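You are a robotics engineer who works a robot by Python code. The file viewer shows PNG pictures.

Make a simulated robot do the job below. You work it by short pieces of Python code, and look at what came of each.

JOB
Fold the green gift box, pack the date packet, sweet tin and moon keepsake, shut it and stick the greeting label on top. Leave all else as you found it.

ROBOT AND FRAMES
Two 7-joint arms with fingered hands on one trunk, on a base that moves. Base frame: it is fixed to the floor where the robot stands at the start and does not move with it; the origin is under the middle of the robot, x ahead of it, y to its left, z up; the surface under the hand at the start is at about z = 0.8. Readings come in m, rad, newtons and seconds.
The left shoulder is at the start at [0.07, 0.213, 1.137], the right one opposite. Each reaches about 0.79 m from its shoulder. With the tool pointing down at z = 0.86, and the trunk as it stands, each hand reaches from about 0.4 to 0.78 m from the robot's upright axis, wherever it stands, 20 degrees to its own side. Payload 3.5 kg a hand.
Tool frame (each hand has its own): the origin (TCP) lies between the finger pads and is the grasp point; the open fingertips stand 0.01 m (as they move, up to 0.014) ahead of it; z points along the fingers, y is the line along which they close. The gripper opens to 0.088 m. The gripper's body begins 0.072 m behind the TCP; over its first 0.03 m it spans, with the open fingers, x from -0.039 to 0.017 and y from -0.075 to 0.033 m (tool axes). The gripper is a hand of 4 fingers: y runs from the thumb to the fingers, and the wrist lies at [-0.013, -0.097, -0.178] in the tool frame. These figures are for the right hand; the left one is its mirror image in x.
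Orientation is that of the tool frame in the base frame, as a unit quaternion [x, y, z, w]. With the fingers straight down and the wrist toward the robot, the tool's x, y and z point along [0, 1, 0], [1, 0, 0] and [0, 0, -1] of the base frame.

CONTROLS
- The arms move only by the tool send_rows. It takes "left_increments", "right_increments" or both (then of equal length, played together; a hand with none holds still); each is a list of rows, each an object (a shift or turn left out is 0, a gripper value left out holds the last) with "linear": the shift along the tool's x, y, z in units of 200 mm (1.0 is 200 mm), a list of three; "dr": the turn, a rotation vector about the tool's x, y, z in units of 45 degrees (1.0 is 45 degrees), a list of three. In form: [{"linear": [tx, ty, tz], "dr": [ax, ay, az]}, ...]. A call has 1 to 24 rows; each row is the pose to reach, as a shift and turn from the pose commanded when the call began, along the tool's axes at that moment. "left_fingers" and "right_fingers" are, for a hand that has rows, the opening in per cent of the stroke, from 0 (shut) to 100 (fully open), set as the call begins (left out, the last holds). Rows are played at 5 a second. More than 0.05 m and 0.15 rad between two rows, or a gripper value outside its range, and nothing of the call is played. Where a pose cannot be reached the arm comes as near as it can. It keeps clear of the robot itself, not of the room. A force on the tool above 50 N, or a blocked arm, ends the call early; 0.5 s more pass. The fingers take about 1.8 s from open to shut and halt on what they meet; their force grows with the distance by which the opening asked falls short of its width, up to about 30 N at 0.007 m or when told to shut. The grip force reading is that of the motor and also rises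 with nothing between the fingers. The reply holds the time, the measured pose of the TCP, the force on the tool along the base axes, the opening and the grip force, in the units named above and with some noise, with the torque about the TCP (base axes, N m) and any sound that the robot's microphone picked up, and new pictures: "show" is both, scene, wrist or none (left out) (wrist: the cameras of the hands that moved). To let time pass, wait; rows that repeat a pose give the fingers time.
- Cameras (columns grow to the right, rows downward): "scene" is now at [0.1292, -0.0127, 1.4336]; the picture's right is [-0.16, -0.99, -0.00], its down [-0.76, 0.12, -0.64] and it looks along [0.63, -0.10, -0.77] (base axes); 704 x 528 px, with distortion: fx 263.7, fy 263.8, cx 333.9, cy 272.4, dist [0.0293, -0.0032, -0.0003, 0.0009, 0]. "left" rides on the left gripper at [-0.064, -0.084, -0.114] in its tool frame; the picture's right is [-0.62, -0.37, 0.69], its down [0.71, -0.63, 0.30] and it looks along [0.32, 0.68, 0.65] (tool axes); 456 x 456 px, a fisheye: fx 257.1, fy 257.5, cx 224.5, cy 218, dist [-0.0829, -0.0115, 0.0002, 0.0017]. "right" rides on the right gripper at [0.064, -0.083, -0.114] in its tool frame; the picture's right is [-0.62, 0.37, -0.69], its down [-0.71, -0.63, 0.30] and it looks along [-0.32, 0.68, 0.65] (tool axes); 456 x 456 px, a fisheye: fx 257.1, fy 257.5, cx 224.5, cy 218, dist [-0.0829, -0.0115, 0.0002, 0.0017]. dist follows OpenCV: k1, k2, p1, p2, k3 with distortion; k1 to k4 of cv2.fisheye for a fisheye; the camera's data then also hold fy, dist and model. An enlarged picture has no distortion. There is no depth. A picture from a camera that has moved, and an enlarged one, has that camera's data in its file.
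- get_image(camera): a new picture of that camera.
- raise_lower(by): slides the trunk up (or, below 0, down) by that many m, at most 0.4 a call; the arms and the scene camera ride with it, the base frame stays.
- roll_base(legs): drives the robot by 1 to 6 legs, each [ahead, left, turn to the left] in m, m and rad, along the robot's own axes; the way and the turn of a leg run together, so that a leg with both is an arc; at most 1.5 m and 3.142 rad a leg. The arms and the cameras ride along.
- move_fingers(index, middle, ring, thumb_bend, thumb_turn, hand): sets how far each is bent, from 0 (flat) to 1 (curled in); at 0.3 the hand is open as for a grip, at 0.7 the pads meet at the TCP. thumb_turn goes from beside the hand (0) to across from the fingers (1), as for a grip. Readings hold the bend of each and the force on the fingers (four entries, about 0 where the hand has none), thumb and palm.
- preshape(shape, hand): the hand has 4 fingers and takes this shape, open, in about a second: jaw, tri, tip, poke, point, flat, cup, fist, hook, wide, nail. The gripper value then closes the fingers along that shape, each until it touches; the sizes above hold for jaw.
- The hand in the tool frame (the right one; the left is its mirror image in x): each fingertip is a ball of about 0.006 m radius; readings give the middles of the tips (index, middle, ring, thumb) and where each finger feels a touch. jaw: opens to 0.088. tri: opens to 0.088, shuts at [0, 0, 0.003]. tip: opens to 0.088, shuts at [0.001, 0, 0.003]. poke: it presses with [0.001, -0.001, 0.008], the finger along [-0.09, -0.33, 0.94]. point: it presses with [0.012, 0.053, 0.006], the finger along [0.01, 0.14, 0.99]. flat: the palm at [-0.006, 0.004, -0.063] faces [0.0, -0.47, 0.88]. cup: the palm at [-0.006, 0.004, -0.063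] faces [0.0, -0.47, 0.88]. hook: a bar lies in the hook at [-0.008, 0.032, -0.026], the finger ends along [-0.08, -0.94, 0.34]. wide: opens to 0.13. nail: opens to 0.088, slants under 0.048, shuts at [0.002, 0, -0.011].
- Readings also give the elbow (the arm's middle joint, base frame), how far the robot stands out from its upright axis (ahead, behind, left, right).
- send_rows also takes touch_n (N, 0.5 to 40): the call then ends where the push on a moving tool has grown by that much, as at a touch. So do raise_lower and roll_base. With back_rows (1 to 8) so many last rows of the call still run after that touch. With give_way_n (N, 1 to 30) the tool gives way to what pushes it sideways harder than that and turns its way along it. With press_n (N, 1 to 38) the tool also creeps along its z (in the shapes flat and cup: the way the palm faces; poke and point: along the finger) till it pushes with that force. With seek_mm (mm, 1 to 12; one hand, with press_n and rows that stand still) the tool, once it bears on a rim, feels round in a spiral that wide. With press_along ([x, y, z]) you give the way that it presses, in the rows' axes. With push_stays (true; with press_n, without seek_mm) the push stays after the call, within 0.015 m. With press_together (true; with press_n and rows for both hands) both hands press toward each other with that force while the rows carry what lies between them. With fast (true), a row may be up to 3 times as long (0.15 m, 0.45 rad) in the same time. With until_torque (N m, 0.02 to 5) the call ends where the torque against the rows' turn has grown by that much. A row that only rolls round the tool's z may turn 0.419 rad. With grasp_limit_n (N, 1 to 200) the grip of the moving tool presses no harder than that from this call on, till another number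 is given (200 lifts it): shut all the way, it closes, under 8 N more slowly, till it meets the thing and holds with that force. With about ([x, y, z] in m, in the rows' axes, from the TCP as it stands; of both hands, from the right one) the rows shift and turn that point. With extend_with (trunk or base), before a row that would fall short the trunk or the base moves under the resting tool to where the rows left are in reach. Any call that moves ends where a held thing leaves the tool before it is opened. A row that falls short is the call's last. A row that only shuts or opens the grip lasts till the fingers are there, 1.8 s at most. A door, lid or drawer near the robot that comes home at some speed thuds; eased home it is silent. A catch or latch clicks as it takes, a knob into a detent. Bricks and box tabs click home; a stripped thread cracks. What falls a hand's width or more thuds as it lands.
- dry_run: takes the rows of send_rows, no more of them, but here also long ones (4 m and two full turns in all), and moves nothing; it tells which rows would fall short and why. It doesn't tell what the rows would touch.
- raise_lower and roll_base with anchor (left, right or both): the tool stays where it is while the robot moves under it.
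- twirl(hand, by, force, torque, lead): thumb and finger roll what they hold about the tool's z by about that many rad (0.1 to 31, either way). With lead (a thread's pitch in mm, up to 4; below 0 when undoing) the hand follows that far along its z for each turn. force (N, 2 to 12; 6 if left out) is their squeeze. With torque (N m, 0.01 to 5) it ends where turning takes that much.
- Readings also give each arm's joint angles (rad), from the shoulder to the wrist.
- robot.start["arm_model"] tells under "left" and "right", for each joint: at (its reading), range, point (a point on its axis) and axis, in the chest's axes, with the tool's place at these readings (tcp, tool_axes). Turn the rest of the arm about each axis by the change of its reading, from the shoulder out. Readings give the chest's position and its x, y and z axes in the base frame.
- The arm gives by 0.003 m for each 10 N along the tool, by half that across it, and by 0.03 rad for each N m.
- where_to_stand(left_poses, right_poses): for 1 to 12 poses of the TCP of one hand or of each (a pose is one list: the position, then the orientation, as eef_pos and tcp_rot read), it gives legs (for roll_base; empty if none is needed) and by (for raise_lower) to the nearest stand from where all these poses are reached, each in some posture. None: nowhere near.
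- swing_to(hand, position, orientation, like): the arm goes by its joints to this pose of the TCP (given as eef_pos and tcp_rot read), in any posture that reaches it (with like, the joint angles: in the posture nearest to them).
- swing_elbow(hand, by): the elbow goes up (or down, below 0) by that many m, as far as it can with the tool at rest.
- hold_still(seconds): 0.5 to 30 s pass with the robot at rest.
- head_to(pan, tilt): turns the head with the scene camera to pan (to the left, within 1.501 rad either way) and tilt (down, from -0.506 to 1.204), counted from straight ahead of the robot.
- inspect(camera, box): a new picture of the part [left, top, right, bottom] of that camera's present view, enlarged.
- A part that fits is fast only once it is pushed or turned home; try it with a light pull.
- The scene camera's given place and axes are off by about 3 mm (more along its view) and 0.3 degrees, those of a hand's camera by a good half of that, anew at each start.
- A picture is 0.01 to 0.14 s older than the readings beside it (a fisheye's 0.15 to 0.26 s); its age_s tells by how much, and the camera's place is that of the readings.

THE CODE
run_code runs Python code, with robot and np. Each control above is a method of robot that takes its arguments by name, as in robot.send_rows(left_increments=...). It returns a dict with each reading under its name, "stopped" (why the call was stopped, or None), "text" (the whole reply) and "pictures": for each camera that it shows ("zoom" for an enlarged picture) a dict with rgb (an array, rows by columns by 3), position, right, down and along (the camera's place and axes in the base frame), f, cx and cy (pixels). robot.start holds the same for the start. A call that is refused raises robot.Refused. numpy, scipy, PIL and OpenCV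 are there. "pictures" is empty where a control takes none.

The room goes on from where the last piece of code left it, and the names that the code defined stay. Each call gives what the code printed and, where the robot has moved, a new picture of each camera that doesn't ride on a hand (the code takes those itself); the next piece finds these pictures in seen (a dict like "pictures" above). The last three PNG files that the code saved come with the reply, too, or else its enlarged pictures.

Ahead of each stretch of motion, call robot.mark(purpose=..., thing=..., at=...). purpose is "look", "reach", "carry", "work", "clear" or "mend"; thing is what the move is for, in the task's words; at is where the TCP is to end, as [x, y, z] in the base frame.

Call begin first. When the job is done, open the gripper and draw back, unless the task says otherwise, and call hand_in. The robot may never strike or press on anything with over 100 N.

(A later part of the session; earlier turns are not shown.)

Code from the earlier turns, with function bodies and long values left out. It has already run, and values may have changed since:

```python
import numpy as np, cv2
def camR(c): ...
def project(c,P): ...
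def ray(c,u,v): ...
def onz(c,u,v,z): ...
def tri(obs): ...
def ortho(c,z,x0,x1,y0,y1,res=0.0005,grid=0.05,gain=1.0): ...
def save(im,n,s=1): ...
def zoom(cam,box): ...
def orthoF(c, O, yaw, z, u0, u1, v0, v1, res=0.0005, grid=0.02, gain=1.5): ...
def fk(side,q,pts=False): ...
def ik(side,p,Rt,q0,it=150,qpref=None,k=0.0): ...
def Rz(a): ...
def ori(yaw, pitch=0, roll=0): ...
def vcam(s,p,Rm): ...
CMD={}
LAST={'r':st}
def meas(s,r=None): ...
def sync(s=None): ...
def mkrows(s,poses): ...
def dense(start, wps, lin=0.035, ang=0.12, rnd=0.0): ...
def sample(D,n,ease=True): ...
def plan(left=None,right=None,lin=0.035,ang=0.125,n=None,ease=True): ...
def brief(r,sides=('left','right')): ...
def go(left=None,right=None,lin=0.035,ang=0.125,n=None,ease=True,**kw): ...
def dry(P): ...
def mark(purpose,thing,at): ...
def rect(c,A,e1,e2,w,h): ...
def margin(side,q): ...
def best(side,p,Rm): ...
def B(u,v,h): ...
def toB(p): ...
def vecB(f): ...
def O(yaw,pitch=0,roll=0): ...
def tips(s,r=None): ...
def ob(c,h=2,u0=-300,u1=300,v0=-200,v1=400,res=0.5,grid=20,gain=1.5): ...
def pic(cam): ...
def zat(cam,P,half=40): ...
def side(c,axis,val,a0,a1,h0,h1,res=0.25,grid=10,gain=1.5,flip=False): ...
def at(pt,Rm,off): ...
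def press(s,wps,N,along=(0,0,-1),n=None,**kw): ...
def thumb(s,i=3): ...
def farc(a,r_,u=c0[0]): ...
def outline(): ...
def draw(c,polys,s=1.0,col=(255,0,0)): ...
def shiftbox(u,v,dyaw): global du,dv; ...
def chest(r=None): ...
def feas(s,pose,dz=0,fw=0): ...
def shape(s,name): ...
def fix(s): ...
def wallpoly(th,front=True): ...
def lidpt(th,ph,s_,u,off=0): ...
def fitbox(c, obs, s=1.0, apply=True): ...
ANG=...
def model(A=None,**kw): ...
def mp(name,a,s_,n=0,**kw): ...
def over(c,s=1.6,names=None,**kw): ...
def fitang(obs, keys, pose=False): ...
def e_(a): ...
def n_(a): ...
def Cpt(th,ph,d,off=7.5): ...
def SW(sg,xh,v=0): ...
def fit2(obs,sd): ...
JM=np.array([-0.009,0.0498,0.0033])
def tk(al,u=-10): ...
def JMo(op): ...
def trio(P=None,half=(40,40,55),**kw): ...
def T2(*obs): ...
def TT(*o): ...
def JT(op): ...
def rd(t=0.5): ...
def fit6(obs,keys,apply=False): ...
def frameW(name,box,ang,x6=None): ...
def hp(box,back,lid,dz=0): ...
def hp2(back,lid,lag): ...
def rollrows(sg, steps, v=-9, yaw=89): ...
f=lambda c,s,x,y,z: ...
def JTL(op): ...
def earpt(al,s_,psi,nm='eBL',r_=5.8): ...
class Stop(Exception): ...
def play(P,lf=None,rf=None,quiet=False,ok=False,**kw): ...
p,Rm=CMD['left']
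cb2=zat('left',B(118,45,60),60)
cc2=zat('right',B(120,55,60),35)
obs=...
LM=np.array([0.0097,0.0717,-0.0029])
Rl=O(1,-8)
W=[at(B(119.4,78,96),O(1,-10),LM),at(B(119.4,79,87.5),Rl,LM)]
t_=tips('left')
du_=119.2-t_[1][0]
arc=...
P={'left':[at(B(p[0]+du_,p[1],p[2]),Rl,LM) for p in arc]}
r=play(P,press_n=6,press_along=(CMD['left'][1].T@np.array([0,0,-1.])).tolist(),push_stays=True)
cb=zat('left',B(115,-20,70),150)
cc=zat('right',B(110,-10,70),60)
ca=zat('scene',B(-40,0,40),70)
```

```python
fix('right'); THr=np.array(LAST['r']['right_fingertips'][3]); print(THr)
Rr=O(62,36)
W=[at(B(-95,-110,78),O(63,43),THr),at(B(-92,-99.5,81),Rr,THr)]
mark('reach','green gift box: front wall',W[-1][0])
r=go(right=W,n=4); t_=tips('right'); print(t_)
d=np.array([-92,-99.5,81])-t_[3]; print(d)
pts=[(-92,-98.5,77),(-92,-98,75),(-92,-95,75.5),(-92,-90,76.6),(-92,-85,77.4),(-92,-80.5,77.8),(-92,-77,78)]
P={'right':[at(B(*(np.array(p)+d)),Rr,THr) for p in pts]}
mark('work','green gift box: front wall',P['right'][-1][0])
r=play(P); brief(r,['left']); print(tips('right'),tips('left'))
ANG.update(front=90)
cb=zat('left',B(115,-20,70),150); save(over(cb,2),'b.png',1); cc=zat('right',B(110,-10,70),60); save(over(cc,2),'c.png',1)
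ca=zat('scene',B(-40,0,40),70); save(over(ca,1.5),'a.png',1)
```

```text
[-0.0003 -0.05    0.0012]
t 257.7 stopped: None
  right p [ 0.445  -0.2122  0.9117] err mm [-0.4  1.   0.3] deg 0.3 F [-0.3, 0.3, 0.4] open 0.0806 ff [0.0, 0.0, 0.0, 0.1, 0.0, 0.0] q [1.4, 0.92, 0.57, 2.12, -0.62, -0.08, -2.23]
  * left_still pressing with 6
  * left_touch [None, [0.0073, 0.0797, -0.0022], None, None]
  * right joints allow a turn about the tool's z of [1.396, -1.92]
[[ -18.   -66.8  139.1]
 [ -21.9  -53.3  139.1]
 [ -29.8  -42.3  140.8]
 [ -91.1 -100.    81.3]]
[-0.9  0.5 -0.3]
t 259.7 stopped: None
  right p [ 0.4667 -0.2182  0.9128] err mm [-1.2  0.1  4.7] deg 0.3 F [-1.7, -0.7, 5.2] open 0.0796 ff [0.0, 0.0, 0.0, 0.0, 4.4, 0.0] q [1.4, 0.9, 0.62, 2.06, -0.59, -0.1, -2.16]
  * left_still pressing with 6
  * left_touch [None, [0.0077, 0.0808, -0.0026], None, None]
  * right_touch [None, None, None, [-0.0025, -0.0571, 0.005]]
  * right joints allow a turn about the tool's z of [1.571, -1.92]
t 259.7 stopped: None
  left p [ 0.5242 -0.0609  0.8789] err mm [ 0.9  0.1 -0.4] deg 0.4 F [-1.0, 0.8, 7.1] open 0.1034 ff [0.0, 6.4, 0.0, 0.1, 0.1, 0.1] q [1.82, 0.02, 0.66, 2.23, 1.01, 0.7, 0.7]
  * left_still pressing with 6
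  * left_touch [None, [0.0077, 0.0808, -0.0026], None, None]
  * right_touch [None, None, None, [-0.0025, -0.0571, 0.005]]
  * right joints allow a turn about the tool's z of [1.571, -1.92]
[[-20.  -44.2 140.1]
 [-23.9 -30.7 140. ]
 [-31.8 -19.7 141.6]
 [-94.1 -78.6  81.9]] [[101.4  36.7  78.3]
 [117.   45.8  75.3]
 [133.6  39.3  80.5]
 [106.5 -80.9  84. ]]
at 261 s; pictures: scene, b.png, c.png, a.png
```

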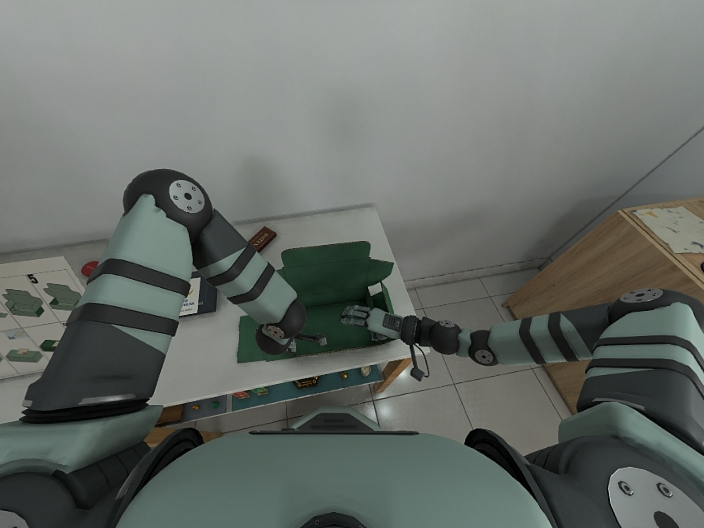

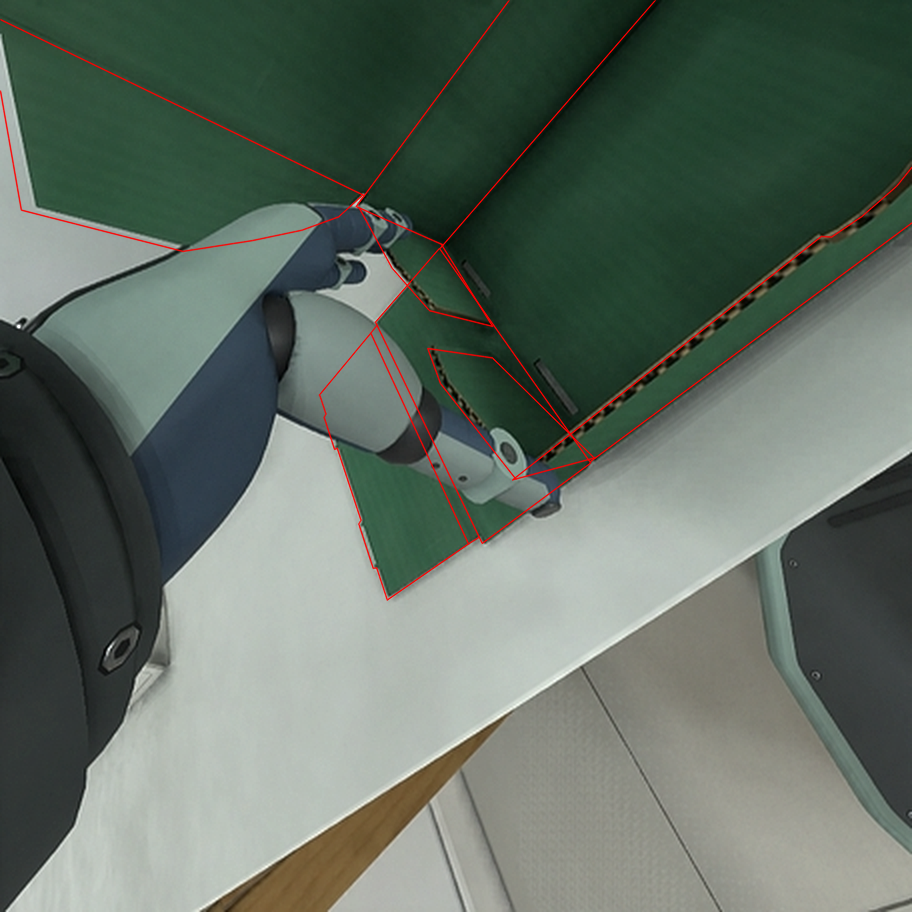

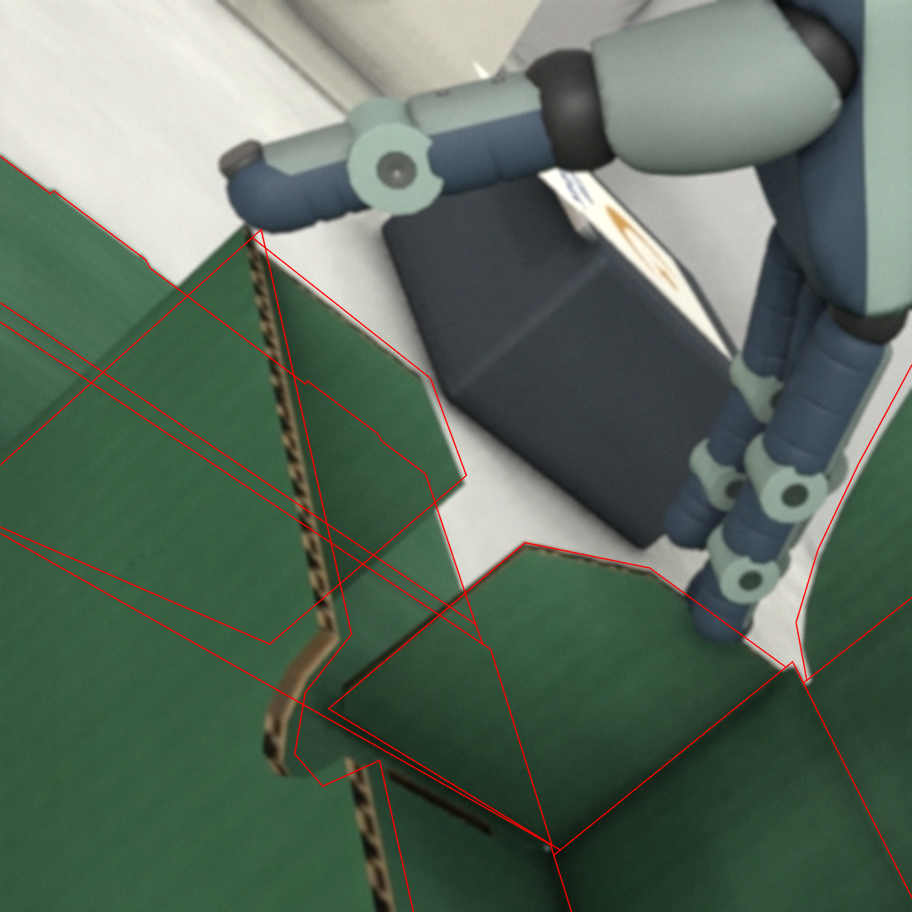

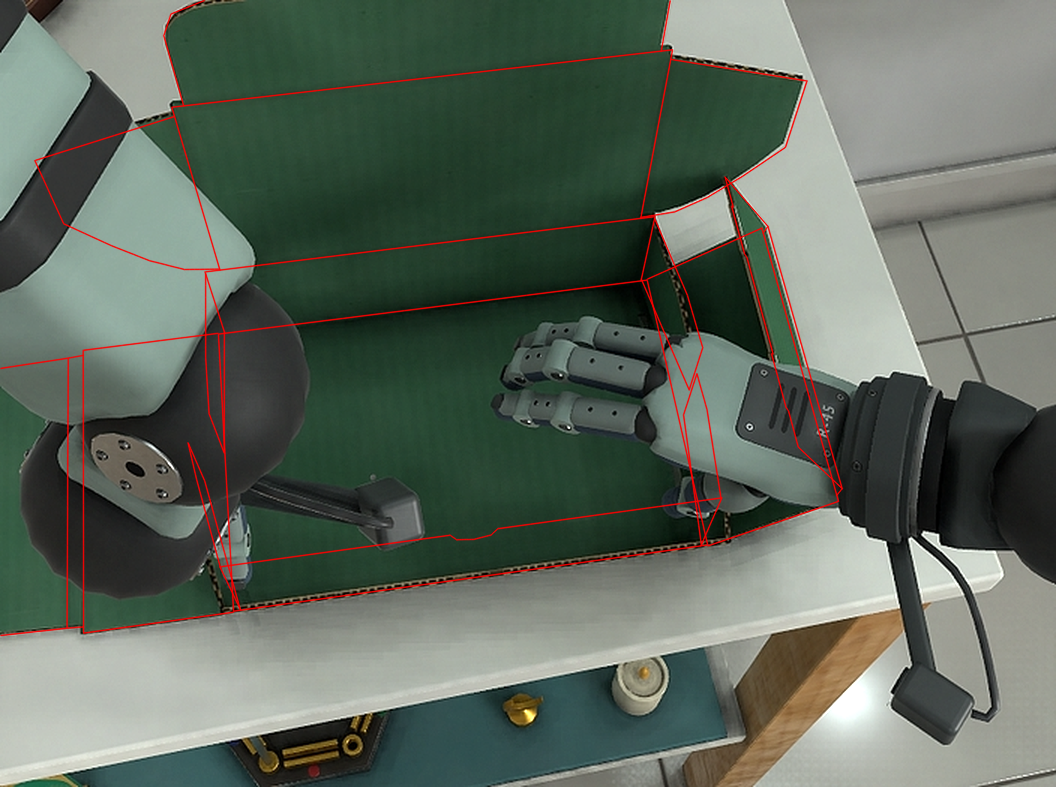

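```python
r=rd(); print(tips('right'),r['right_finger forces'],tips('left'),r['left_finger forces'])
fix('right'); THr=np.array(r['right_fingertips'][3])
Rr=O(52,6)
W=[at(B(-93,-84,88),O(60,30),THr),at(B(-92,-101,86),O(54,12),THr),at(B(-92,-101,80),Rr,THr)]
P=plan(right=W,n=7); dry(P)
ca=zat('scene',B(-40,0,40),70); save(over(ca,1.5),'a.png',1)
```

```text
[[-19.6 -43.3 137.3]
 [-23.5 -29.7 137.2]
 [-31.4 -18.7 138.9]
 [-93.6 -77.3  78.7]] [0.1, 0.0, 0.0, 0.1, 0.1, 0.0] [[101.5  37.   78.4]
 [117.   46.1  75.3]
 [133.7  39.5  80.5]
 [106.4 -80.6  84.2]] [0.0, 6.7, 0.0, 0.0, 0.1, 0.0]
every row is in reach
right fingertips at the last pose, as now bent (base frame): [[0.491, -0.174, 0.89], [0.502, -0.184, 0.889], [0.511, -0.194, 0.892], [0.42, -0.244, 0.88]]
at 264 s; pictures: scene, a.png
```

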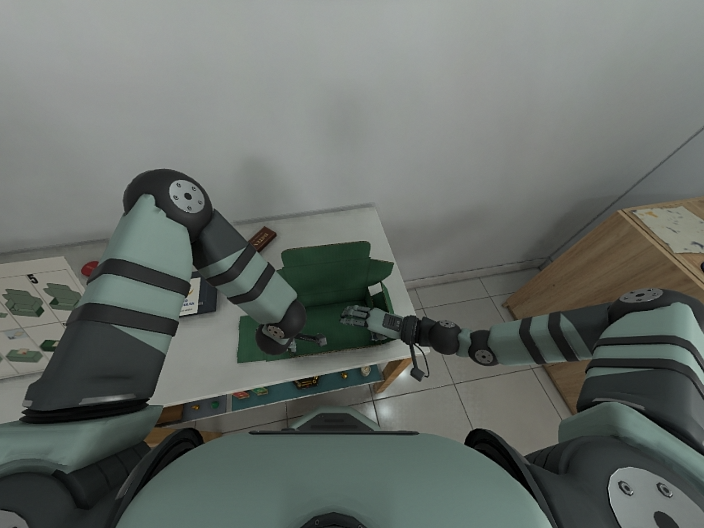

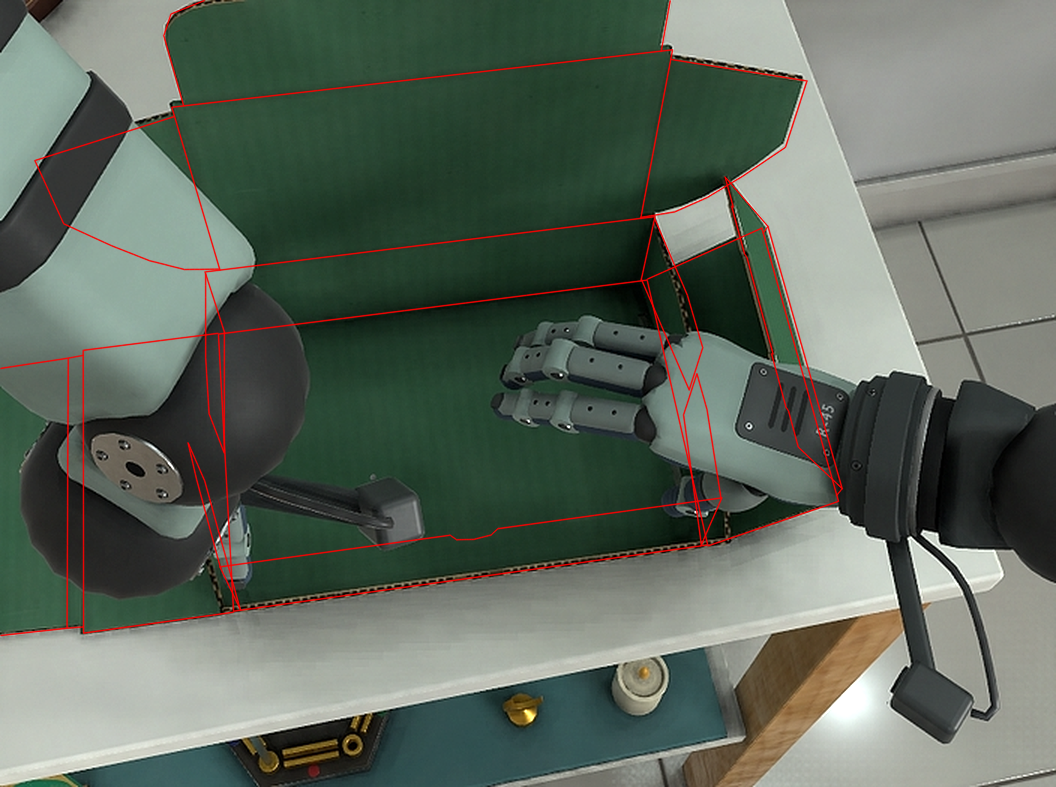

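```python
mark('mend','green gift box: front wall',W[-1][0])
r=play(P); t_=tips('right'); d=np.array([-92,-101,80])-t_[3]; print(t_[3],d)
pts=[(-92,-100,75.5),(-92,-99,73.8),(-92,-95,74.4),(-92,-90,75.4),(-92,-85,76.2),(-92,-81,76.6),(-92,-78,76.8)]
P={'right':[at(B(*(np.array(p)+d)),Rr,THr) for p in pts]}
mark('work','green gift box: front wall',P['right'][-1][0])
r=play(P); print(tips('right')[3])
if r['right_finger forces'][4]>1.8:
    sync('left'); p,Rm=CMD['left']; piv=p+Rm@np.array(r['left_fingertips'][1])
    ang=np.degrees((tips('left')[3][2]-77.0)/127); print('pitch',ang)
    dR=O(1,-8+ang)@O(1,-8).T
    W=[(piv+dR@(p-piv),dR@Rm)]
    mark('work','green gift box: hold the walls',W[-1][0])
    r=go(left=W,n=2); print(tips('left'))
    if r['left_finger forces'][4]>1 and r['left_finger forces'][1]>2:
        r=robot.send_rows(left_increments=[{'linear':[0,0,0]}]*3,press_n=12,press_along=(meas('left')[1].T@np.array([0,0,-1.])).tolist(),push_stays=True); LAST['r']=r; sync('left'); brief(r); print(tips('left'))
cb=zat('left',B(115,-20,70),150); save(over(cb,2),'b.png',1); cc=zat('right',B(110,-10,70),60); save(over(cc,2),'c.png',1)
ca=zat('scene',B(-40,0,40),70); save(over(ca,1.5),'a.png',1)
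```

```text
t 266.5 stopped: None
  right p [ 0.4573 -0.2103  0.8864] err mm [-0.4  0.1  0.1] deg 0.5 F [-0.4, -0.7, 0.2] open 0.0804 ff [0.1, 0.0, 0.1, 0.0, 0.0, 0.1] q [1.65, 0.65, 0.63, 2.23, -0.09, 0.52, -1.68]
  * left_still pressing with 6
  * left_touch [None, [0.0078, 0.0795, -0.0015], None, None]
  * right joints allow a turn about the tool's z of [0.524, -2.269]
[ -90.4 -100.    80. ] [-1.6 -1.   0. ]
t 268.5 stopped: None
  right p [ 0.4781 -0.2144  0.8838] err mm [-0.9  1.6  0.7] deg 0.3 F [-2.6, 0.2, 1.3] open 0.0805 ff [0.1, 0.1, 0.0, 0.1, 2.4, 0.1] q [1.66, 0.63, 0.65, 2.16, -0.05, 0.46, -1.63]
  * left_still pressing with 6
  * left_touch [None, [0.0074, 0.0798, -0.0024], None, None]
  * right_touch [None, None, None, [-0.0041, -0.0487, 0.004]]
  * right joints allow a turn about the tool's z of [0.524, -2.443]
[-91.9 -78.2  77.2]
pitch 3.654297748472177
t 269.5 stopped: None
  left p [ 0.5239 -0.0602  0.8743] err mm [ 1.   0.9 -0.8] deg 0.5 F [-0.5, 1.3, 5.2] open 0.1034 ff [0.0, 5.1, 0.1, 0.0, 0.0, 0.1] q [1.79, -0.06, 0.64, 2.23, 1.1, 0.77, 0.86]
  * left_touch [None, [0.0079, 0.0777, -0.002], None, None]
  * right_touch [None, None, None, [-0.0036, -0.0454, 0.0053]]
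  * left joints allow a turn about the tool's z of [0.175, -3.491]
[[102.6  36.2  77.9]
 [118.2  45.4  75.5]
 [134.8  38.4  80.2]
 [106.7 -81.5  76.4]]
at 271 s; pictures: scene, b.png, c.png, a.png
```

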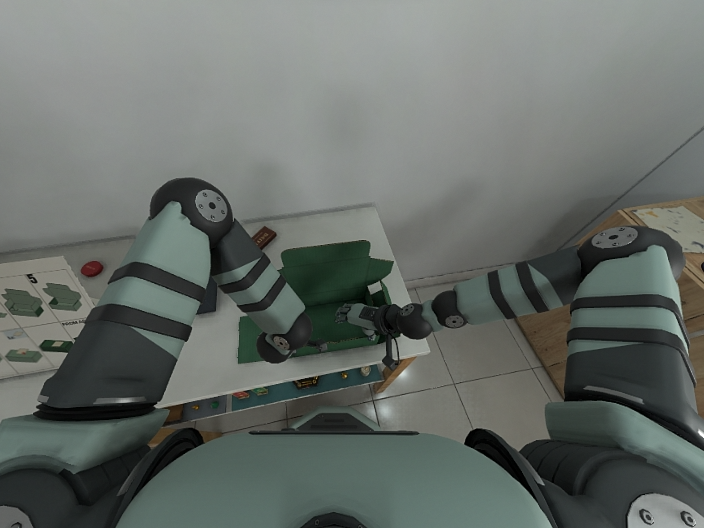

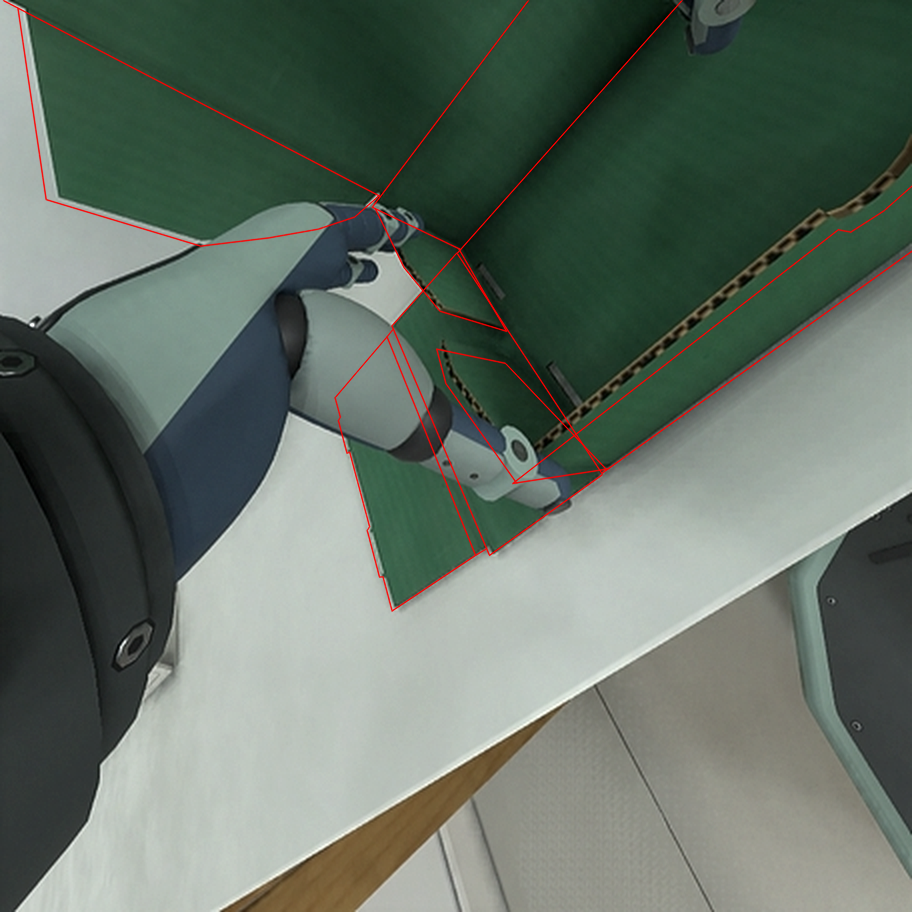

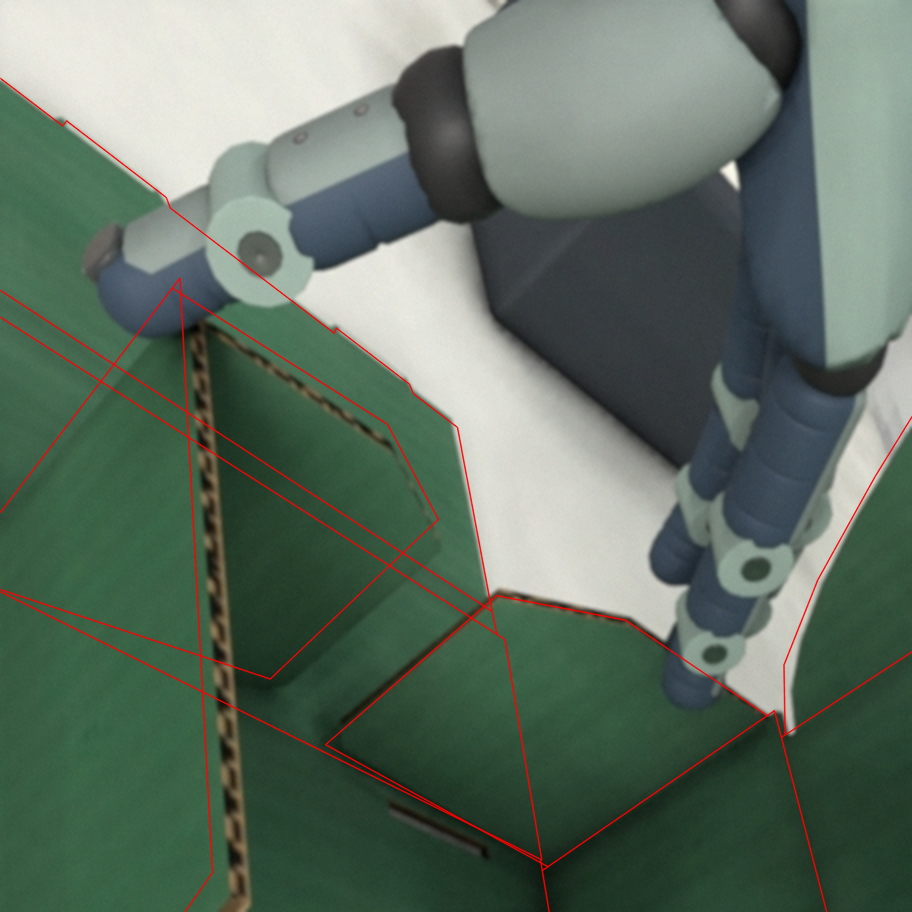

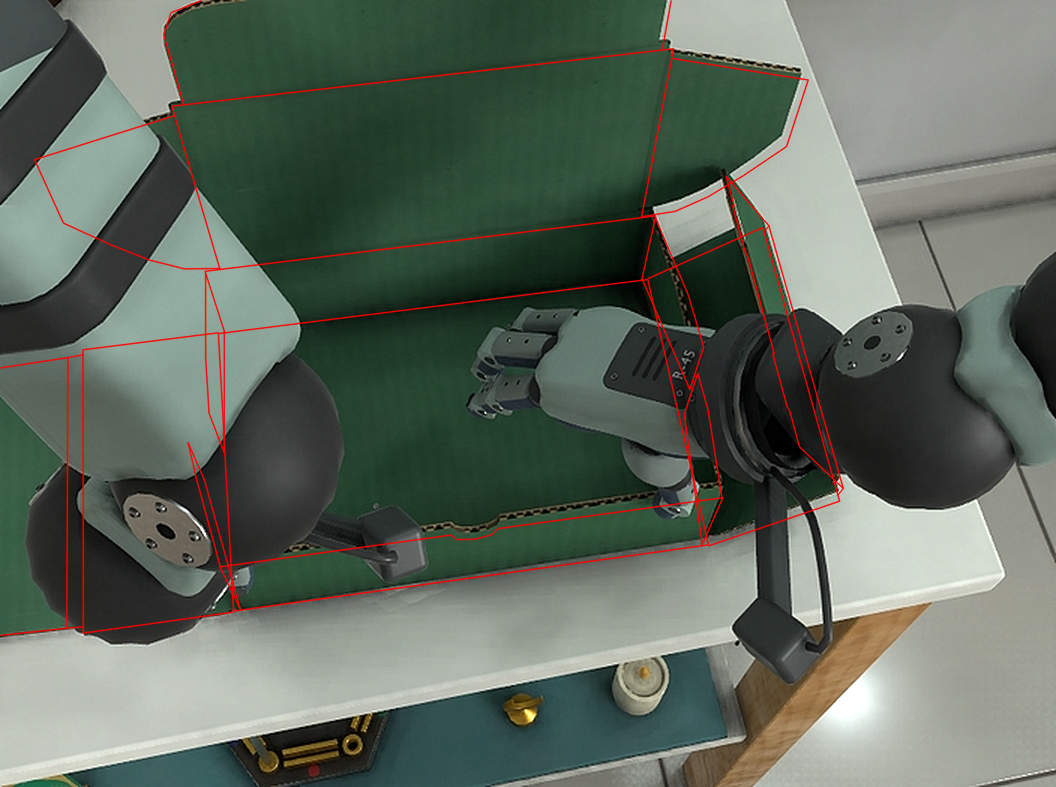

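```python
r=robot.send_rows(left_increments=[{'linear':[0,0,0]}]*3,press_n=9,press_along=(meas('left')[1].T@np.array([0,0,-1.])).tolist(),push_stays=True); LAST['r']=r; sync('left'); brief(r,['left']); print(tips('left'))
fix('right'); off=JT(0.088)
W=[at(B(-94,-92,81),O(53,8),THr),at(B(-130,-108,92),O(62,24),THr),at(B(-185,-85,82),O(78,44),THr),at(SW(-1,(76,60),-20),O(88,54),off),at(SW(-1,(68,48),-9),O(89,55),off)]
P=plan(right=W,lin=0.03,ang=0.12); print(len(P['right'])); dry(P)
print([toB(p+Rm@JM).round().tolist() for p,Rm in P['right']])
mark('reach','green gift box: right wall',W[-1][0])
r=play(P,rf=100); brief(r,['left']); print(tips('left'),tips('right'))
cb=zat('left',B(115,-20,70),150); save(over(cb,2),'b.png',1)
ca=zat('scene',B(-60,0,40),70); save(over(ca,1.5),'a.png',1)
```

```text
t 274.1 stopped: None
  left p [ 0.5228 -0.0618  0.873 ] err mm [0. 0. 0.] deg 0.0 F [-2.0, 1.3, 8.0] open 0.1034 ff [0.0, 7.7, 0.1, 0.0, 0.0, 0.0] q [1.78, -0.06, 0.64, 2.23, 1.11, 0.78, 0.86]
  * left_mean force [-1.27, 0.57, 6.7]
  * left_still pressing with 9
  * left_touch [None, [0.0083, 0.0794, -0.0028], None, None]
  * right_mean force [-0.39, -0.32, 0.11]
  * right_touch [None, None, None, [-0.0031, -0.0427, 0.0054]]
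  * left joints allow a turn about the tool's z of [0.175, -3.491]
[[100.6  35.4  77.1]
 [116.2  44.6  74.7]
 [132.8  37.6  79.4]
 [105.1 -82.3  74.7]]
11
every row is in reach
right fingertips at the last pose, as now bent (base frame): [[0.501, -0.298, 0.929], [0.515, -0.299, 0.929], [0.528, -0.304, 0.931], [0.495, -0.353, 0.852]]
[[-20.0, -25.0, 94.0], [-32.0, -37.0, 108.0], [-44.0, -48.0, 122.0], [-57.0, -57.0, 133.0], [-73.0, -58.0, 138.0], [-89.0, -59.0, 143.0], [-106.0, -60.0, 148.0], [-119.0, -48.0, 148.0], [-129.0, -24.0, 143.0], [-133.0, -6.0, 137.0], [-129.0, 1.0, 129.0]]
t 277.7 stopped: None
  right p [ 0.5014 -0.3282  0.8911] err mm [ 3.7 -0.5  0.8] deg 0.5 F [0.5, 0.2, 0.1] open 0.0855 ff [0.0, 0.0, 0.0, 0.1, 0.0, 0.0] q [0.84, 0.7, 1.37, 0.91, -0.78, -1.46, -1.66]
  * left_still pressing with 9
  * left_touch [None, [0.0083, 0.0804, -0.0043], None, [0.005, -0.0476, -0.0003]]
  * right joints allow a turn about the tool's z of [6.283, -1.745]
t 277.7 stopped: None
  left p [ 0.5236 -0.0612  0.8716] err mm [ 0.8  0.6 -1.4] deg 0.2 F [-2.3, 1.6, 8.6] open 0.1069 ff [0.1, 8.5, 0.0, 0.0, 0.5, 0.0] q [1.78, -0.07, 0.63, 2.23, 1.11, 0.78, 0.87]
  * left_still pressing with 9
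  * left_touch [None, [0.0083, 0.0804, -0.0043], None, [0.005, -0.0476, -0.0003]]
  * right joints allow a turn about the tool's z of [6.283, -1.745]
[[101.4  36.   75.9]
 [116.2  46.1  74.2]
 [133.5  38.3  78.3]
 [110.5 -86.2  76.1]] [[-130.4   -9.3  130.2]
 [-127.8    4.6  131.2]
 [-130.3   17.9  132.2]
 [-187.3   -5.9   49.9]]
at 278 s; pictures: scene, b.png, a.png
```

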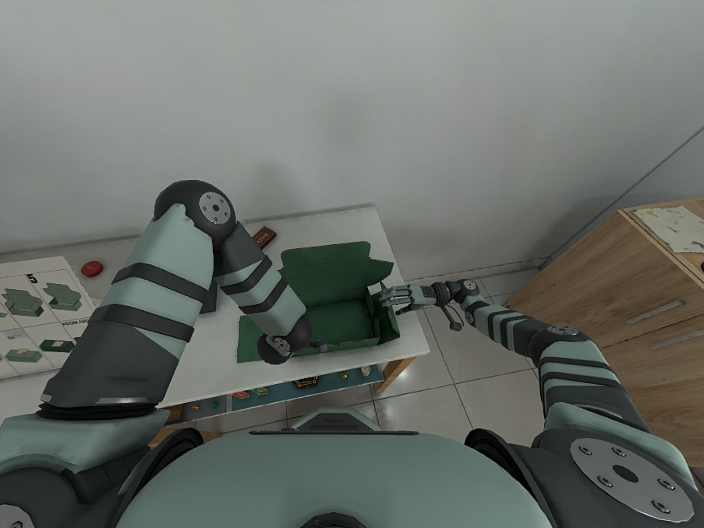

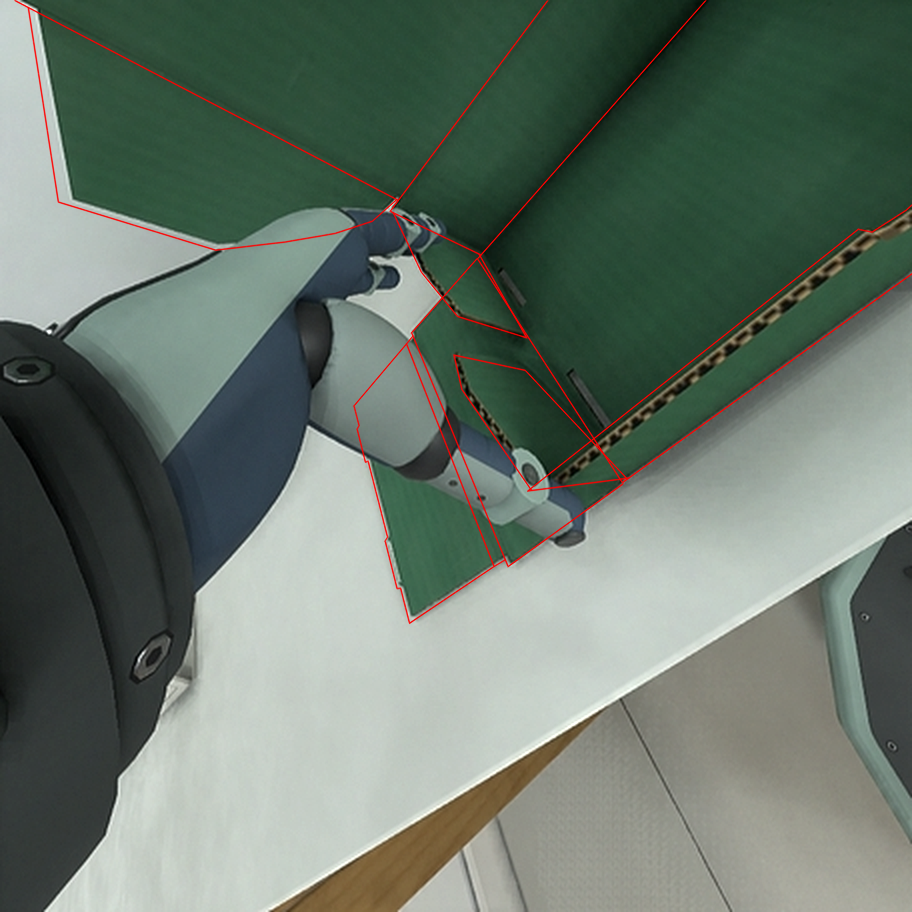

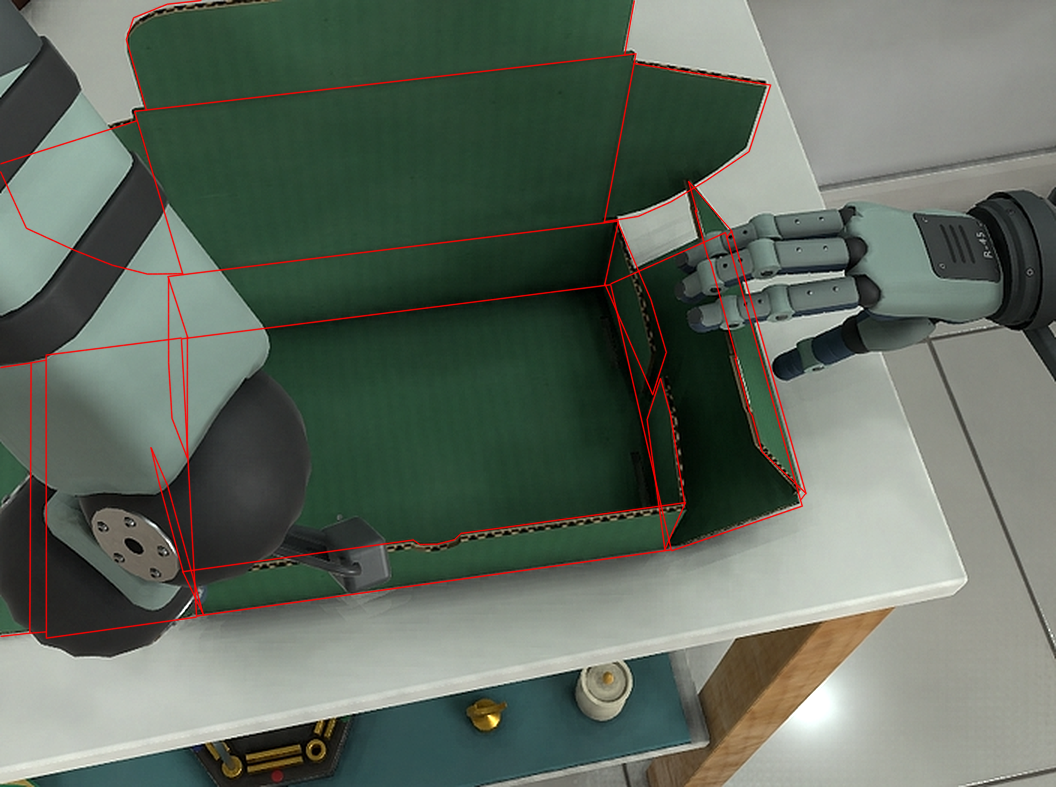

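```python
fix('right'); Rr=O(89,55); off=JT(0.088)
W=[at(SW(-1,xh,-8),Rr,off) for xh in [(64,47),(52,49),(37,52),(26.7,53),(17,55),(12.5,55)]]
P=plan(right=W,lin=0.013); print(len(P['right']))
mark('work','green gift box: right wall',W[-1][0])
r=play(P); print(tips('right'),tips('left'),r['left_finger forces'])
if r['right_finger forces'][4]<3 and r['left_finger forces'][1]>3:
    steps=[((14,55),52,0.080),((14,55),48,0.070),((14,55),44,0.062),((14,54.5),40,0.060),((13.5,54),36,0.060),((13.2,53),32,0.060),((13,52),29,0.060)]
    P={'right':rollrows(-1,steps,v=-8)}
    mark('work','green gift box: right inner wall',P['right'][-1][0])
    r=play(P,rf=68); print(tips('right'),r['right_bend'],r['left_finger forces'])
ANG.update(sideR=86,stripR=50,innerR=48,front=88,back=89)
ca=zat('scene',B(-90,0,70),50); save(over(ca,1.5),'a.png',1); cb=zat('left',B(-110,0,50),60); save(over(cb,2),'b.png',1)
```

```text
6
t 279.1 stopped: None
  right p [ 0.5075 -0.2732  0.8973] err mm [-1.3  0.1  0. ] deg 0.4 F [0.2, -0.8, -0.2] open 0.0798 ff [0.0, 0.0, 0.1, 0.0, 1.1, 0.0] q [0.98, 0.68, 1.11, 1.1, -0.86, -1.21, -1.68]
  * left_still pressing with 9
  * left_touch [None, [0.0079, 0.0796, -0.0038], None, [0.0055, -0.0485, 0.0008]]
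  * right_touch [None, None, None, [-0.0002, -0.0468, 0.0049]]
  * right joints allow a turn about the tool's z of [5.934, -1.571]
[[ -75.1  -13.3  136.4]
 [ -72.6    0.5  137.3]
 [ -75.1   13.9  138.3]
 [-132.5   -9.7   55.3]] [[101.6  35.9  75.8]
 [116.5  46.   74.1]
 [133.8  38.1  78.2]
 [110.4 -86.3  76. ]] [0.0, 8.6, 0.1, 0.0, 0.6, 0.0]
t 281.2 stopped: None
  right p [ 0.5072 -0.2705  0.8711] err mm [-2.2 -0.1 -0.2] deg 0.3 F [0.9, -0.3, 0.6] open 0.0569 ff [0.9, 0.1, 0.0, 0.0, 1.7, 0.0] q [1.51, 0.61, 0.51, 1.48, -0.56, -0.72, -1.92]
  * left_still pressing with 9
  * left_touch [None, [0.0083, 0.0798, -0.0029], None, None]
  * right_touch [[0.0052, 0.0275, 0.0084], None, None, [0.0002, -0.0279, 0.0045]]
  * right joints allow a turn about the tool's z of [5.934, -1.92]
[[-7.410e+01 -1.460e+01  8.270e+01]
 [-6.800e+01 -1.000e-01  8.650e+01]
 [-7.610e+01  1.320e+01  8.580e+01]
 [-1.282e+02 -1.070e+01  5.280e+01]] [0.48, 0.43, 0.48, 0.43, 0.99] [0.1, 8.4, 0.0, 0.0, 0.2, 0.0]
at 281 s; pictures: scene, a.png, b.png
```

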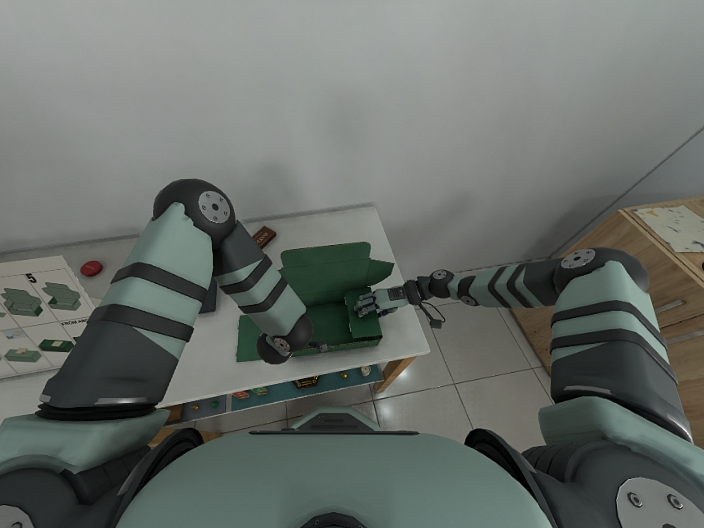

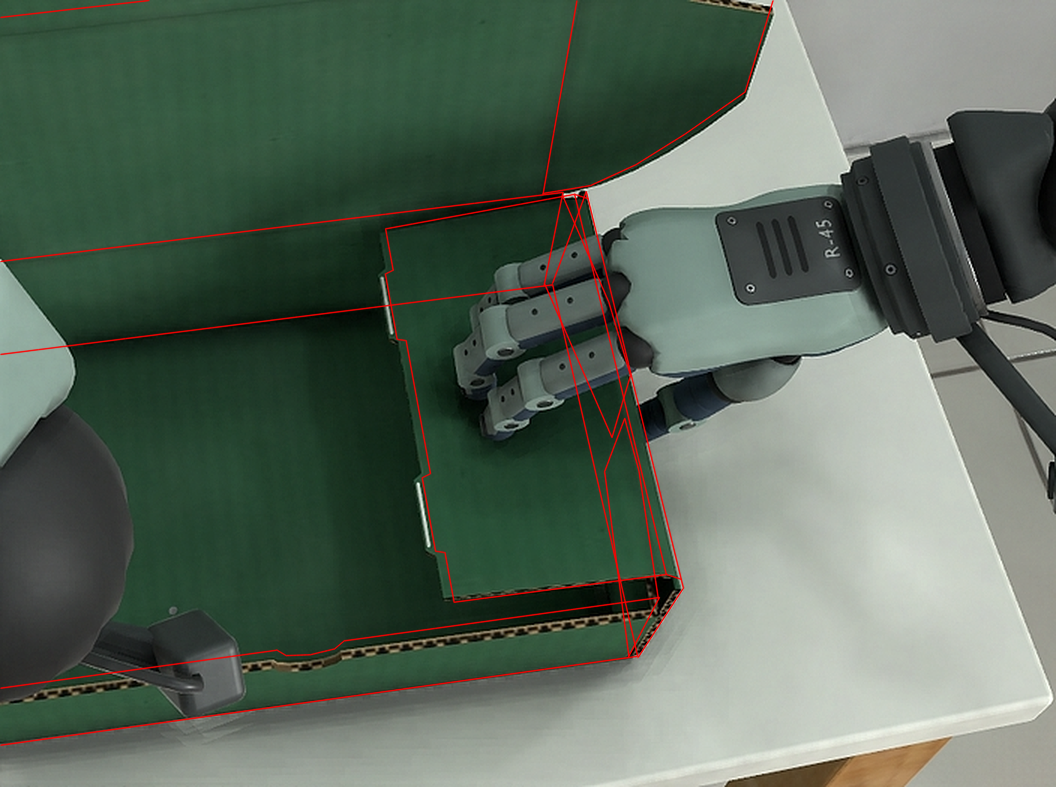

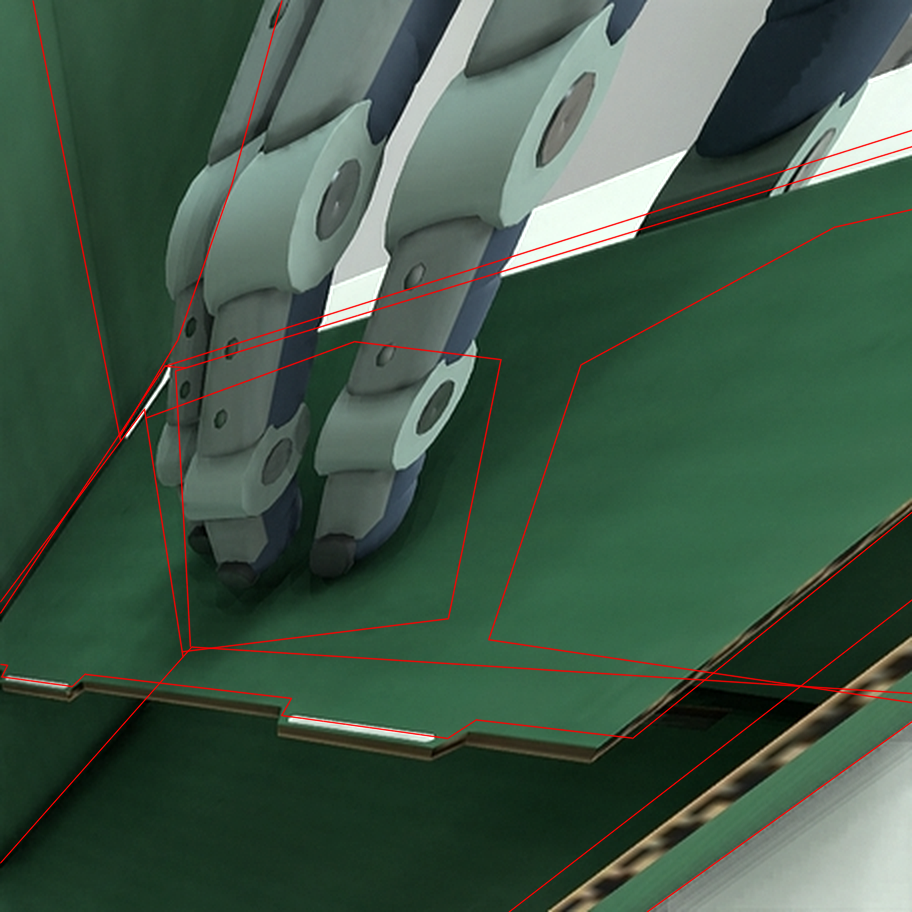

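```python
steps=[((13,50.5),26,0.057),((13,48.5),23,0.052),((13,46),20,0.049),((13,44),17,0.049)]
P={'right':rollrows(-1,steps,v=-8)}
mark('work','green gift box: right inner wall',P['right'][-1][0])
r=play(P,rf=56); print(tips('right'),r['right_bend'],r['left_finger forces'],tips('left'))
ANG.update(sideR=87,stripR=65,innerR=63)
ca=zat('scene',B(-90,-10,60),45); save(over(ca,1.5),'a.png',1); cb=zat('left',B(115,-20,70),150); save(over(cb,2),'b.png',1)
```

```text
t 282.8 stopped: None
  right p [ 0.5078 -0.2725  0.8545] err mm [-1.2 -0.3 -0.4] deg 0.2 F [-0.3, 0.3, 1.4] open 0.0415 ff [1.3, 0.1, 0.4, 0.0, 0.0, 0.0] q [1.63, 0.52, 0.4, 1.58, -0.42, -0.54, -1.94]
  * left_still pressing with 9
  * left_touch [None, [0.0082, 0.0795, -0.0033], None, None]
  * right_touch [[0.0046, 0.0199, 0.006], None, [-0.0237, 0.0193, 0.0029], None]
  * right joints allow a turn about the tool's z of [1.745, -1.92]
[[ -80.   -13.6   58.9]
 [ -74.8    0.9   59.5]
 [ -81.9   15.8   60.7]
 [-128.5   -9.4   43.9]] [0.54, 0.49, 0.55, 0.52, 1.0] [0.0, 8.3, 0.0, 0.0, 0.2, 0.0] [[101.9  36.1  75.8]
 [117.4  46.3  74.9]
 [134.   38.3  78.1]
 [118.7 -88.1  77.7]]
at 283 s; pictures: scene, a.png, b.png
```

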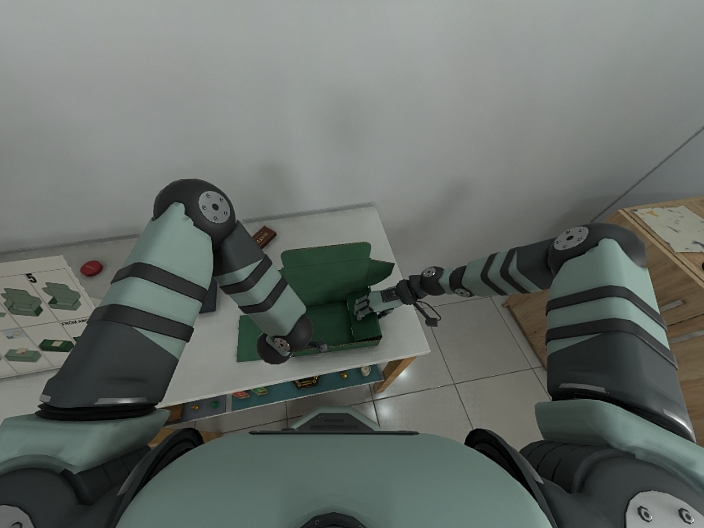

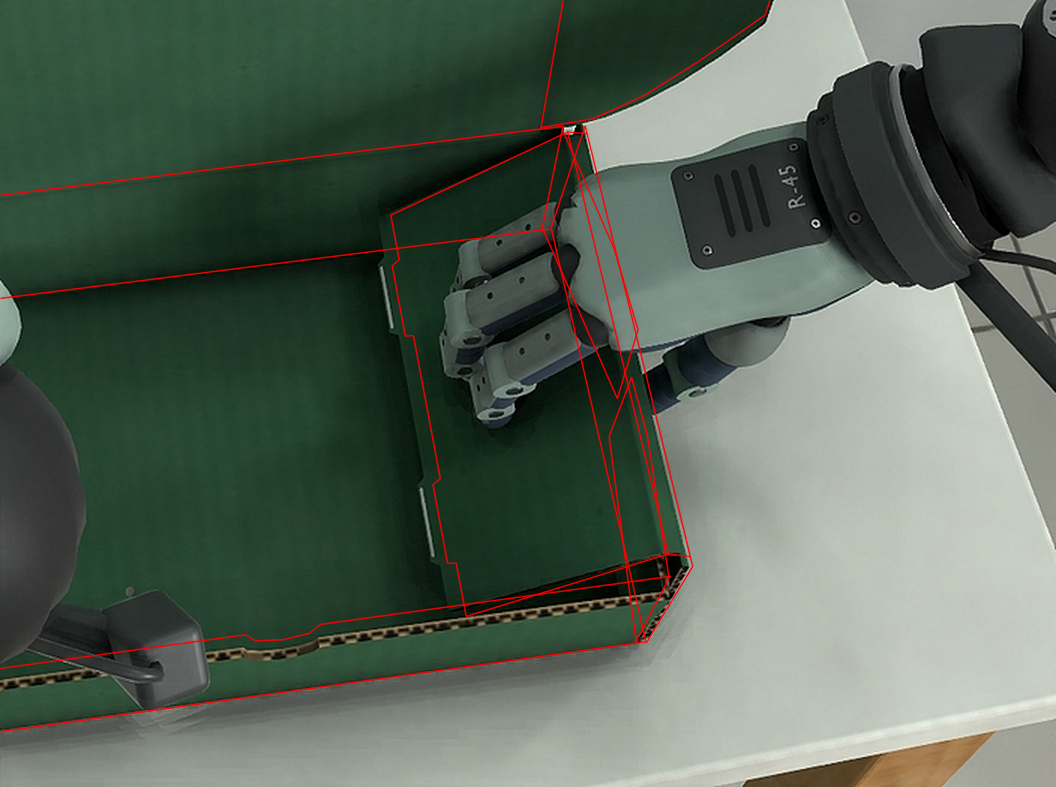

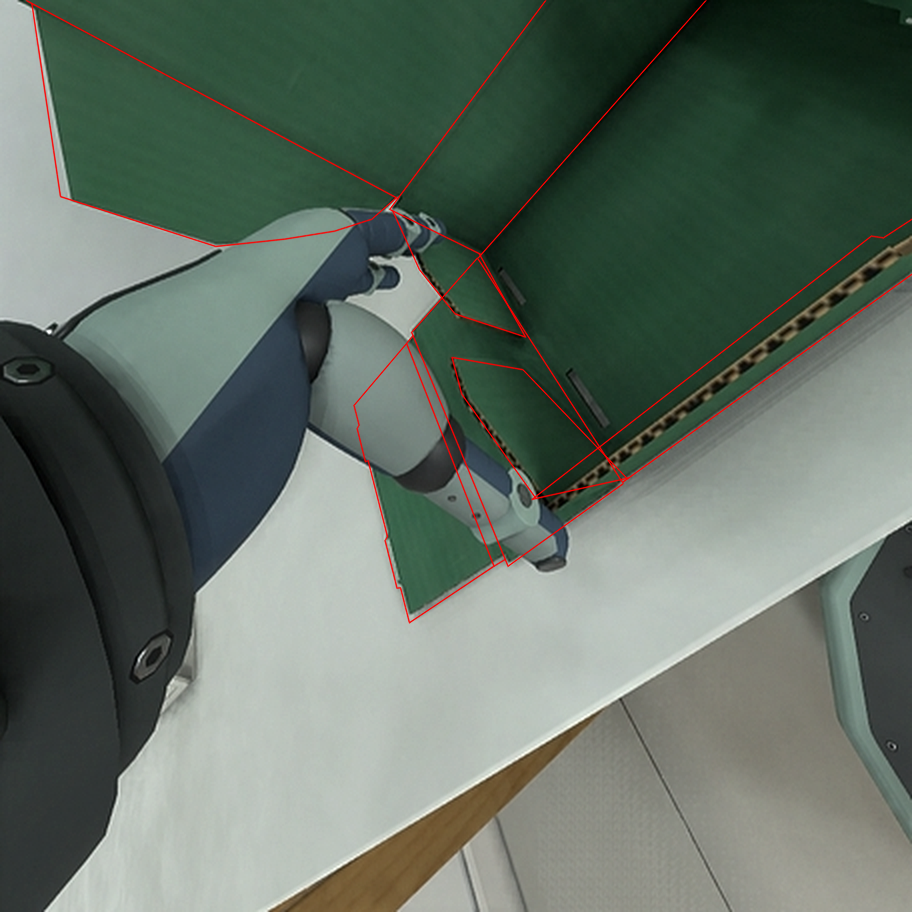

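```python
steps=[((11,41.5),14,0.040),((11,39),11,0.034),((10.5,36.5),8,0.029),((10,34),6,0.027)]
P={'right':rollrows(-1,steps,v=-8)}
mark('work','green gift box: right inner wall',P['right'][-1][0])
r=play(P,rf=33); print(tips('right'),r['right_bend'],r['left_finger forces'])
ANG.update(sideR=88,stripR=80,innerR=78,front=85)
ca=zat('scene',B(-90,-10,50),40); save(over(ca,1.5),'a.png',1); cb=zat('left',B(-110,0,40),50); save(over(cb,2),'b.png',1)
```

```text
t 284.5 stopped: None
  right p [ 0.5072 -0.2774  0.84  ] err mm [-0.5  1.1  2. ] deg 0.4 F [0.5, 0.9, 3.1] open 0.0323 ff [3.0, 0.0, 0.0, 0.0, 0.4, 0.0] q [1.7, 0.41, 0.35, 1.62, -0.3, -0.4, -1.91]
  * left_still pressing with 9
  * left_touch [None, [0.0082, 0.0801, -0.0032], None, None]
  * right_touch [[0.0051, 0.0198, 0.0053], None, None, [0.0, -0.0106, 0.0029]]
  * right joints allow a turn about the tool's z of [5.76, -1.92]
[[ -84.5  -13.2   39.9]
 [ -83.3    0.8   40.5]
 [ -83.1   14.8   43. ]
 [-125.9   -9.4   36.4]] [0.53, 0.51, 0.52, 0.6, 1.0] [0.1, 9.3, 0.0, 0.0, 0.0, 0.1]
at 285 s; pictures: scene, a.png, b.png
```

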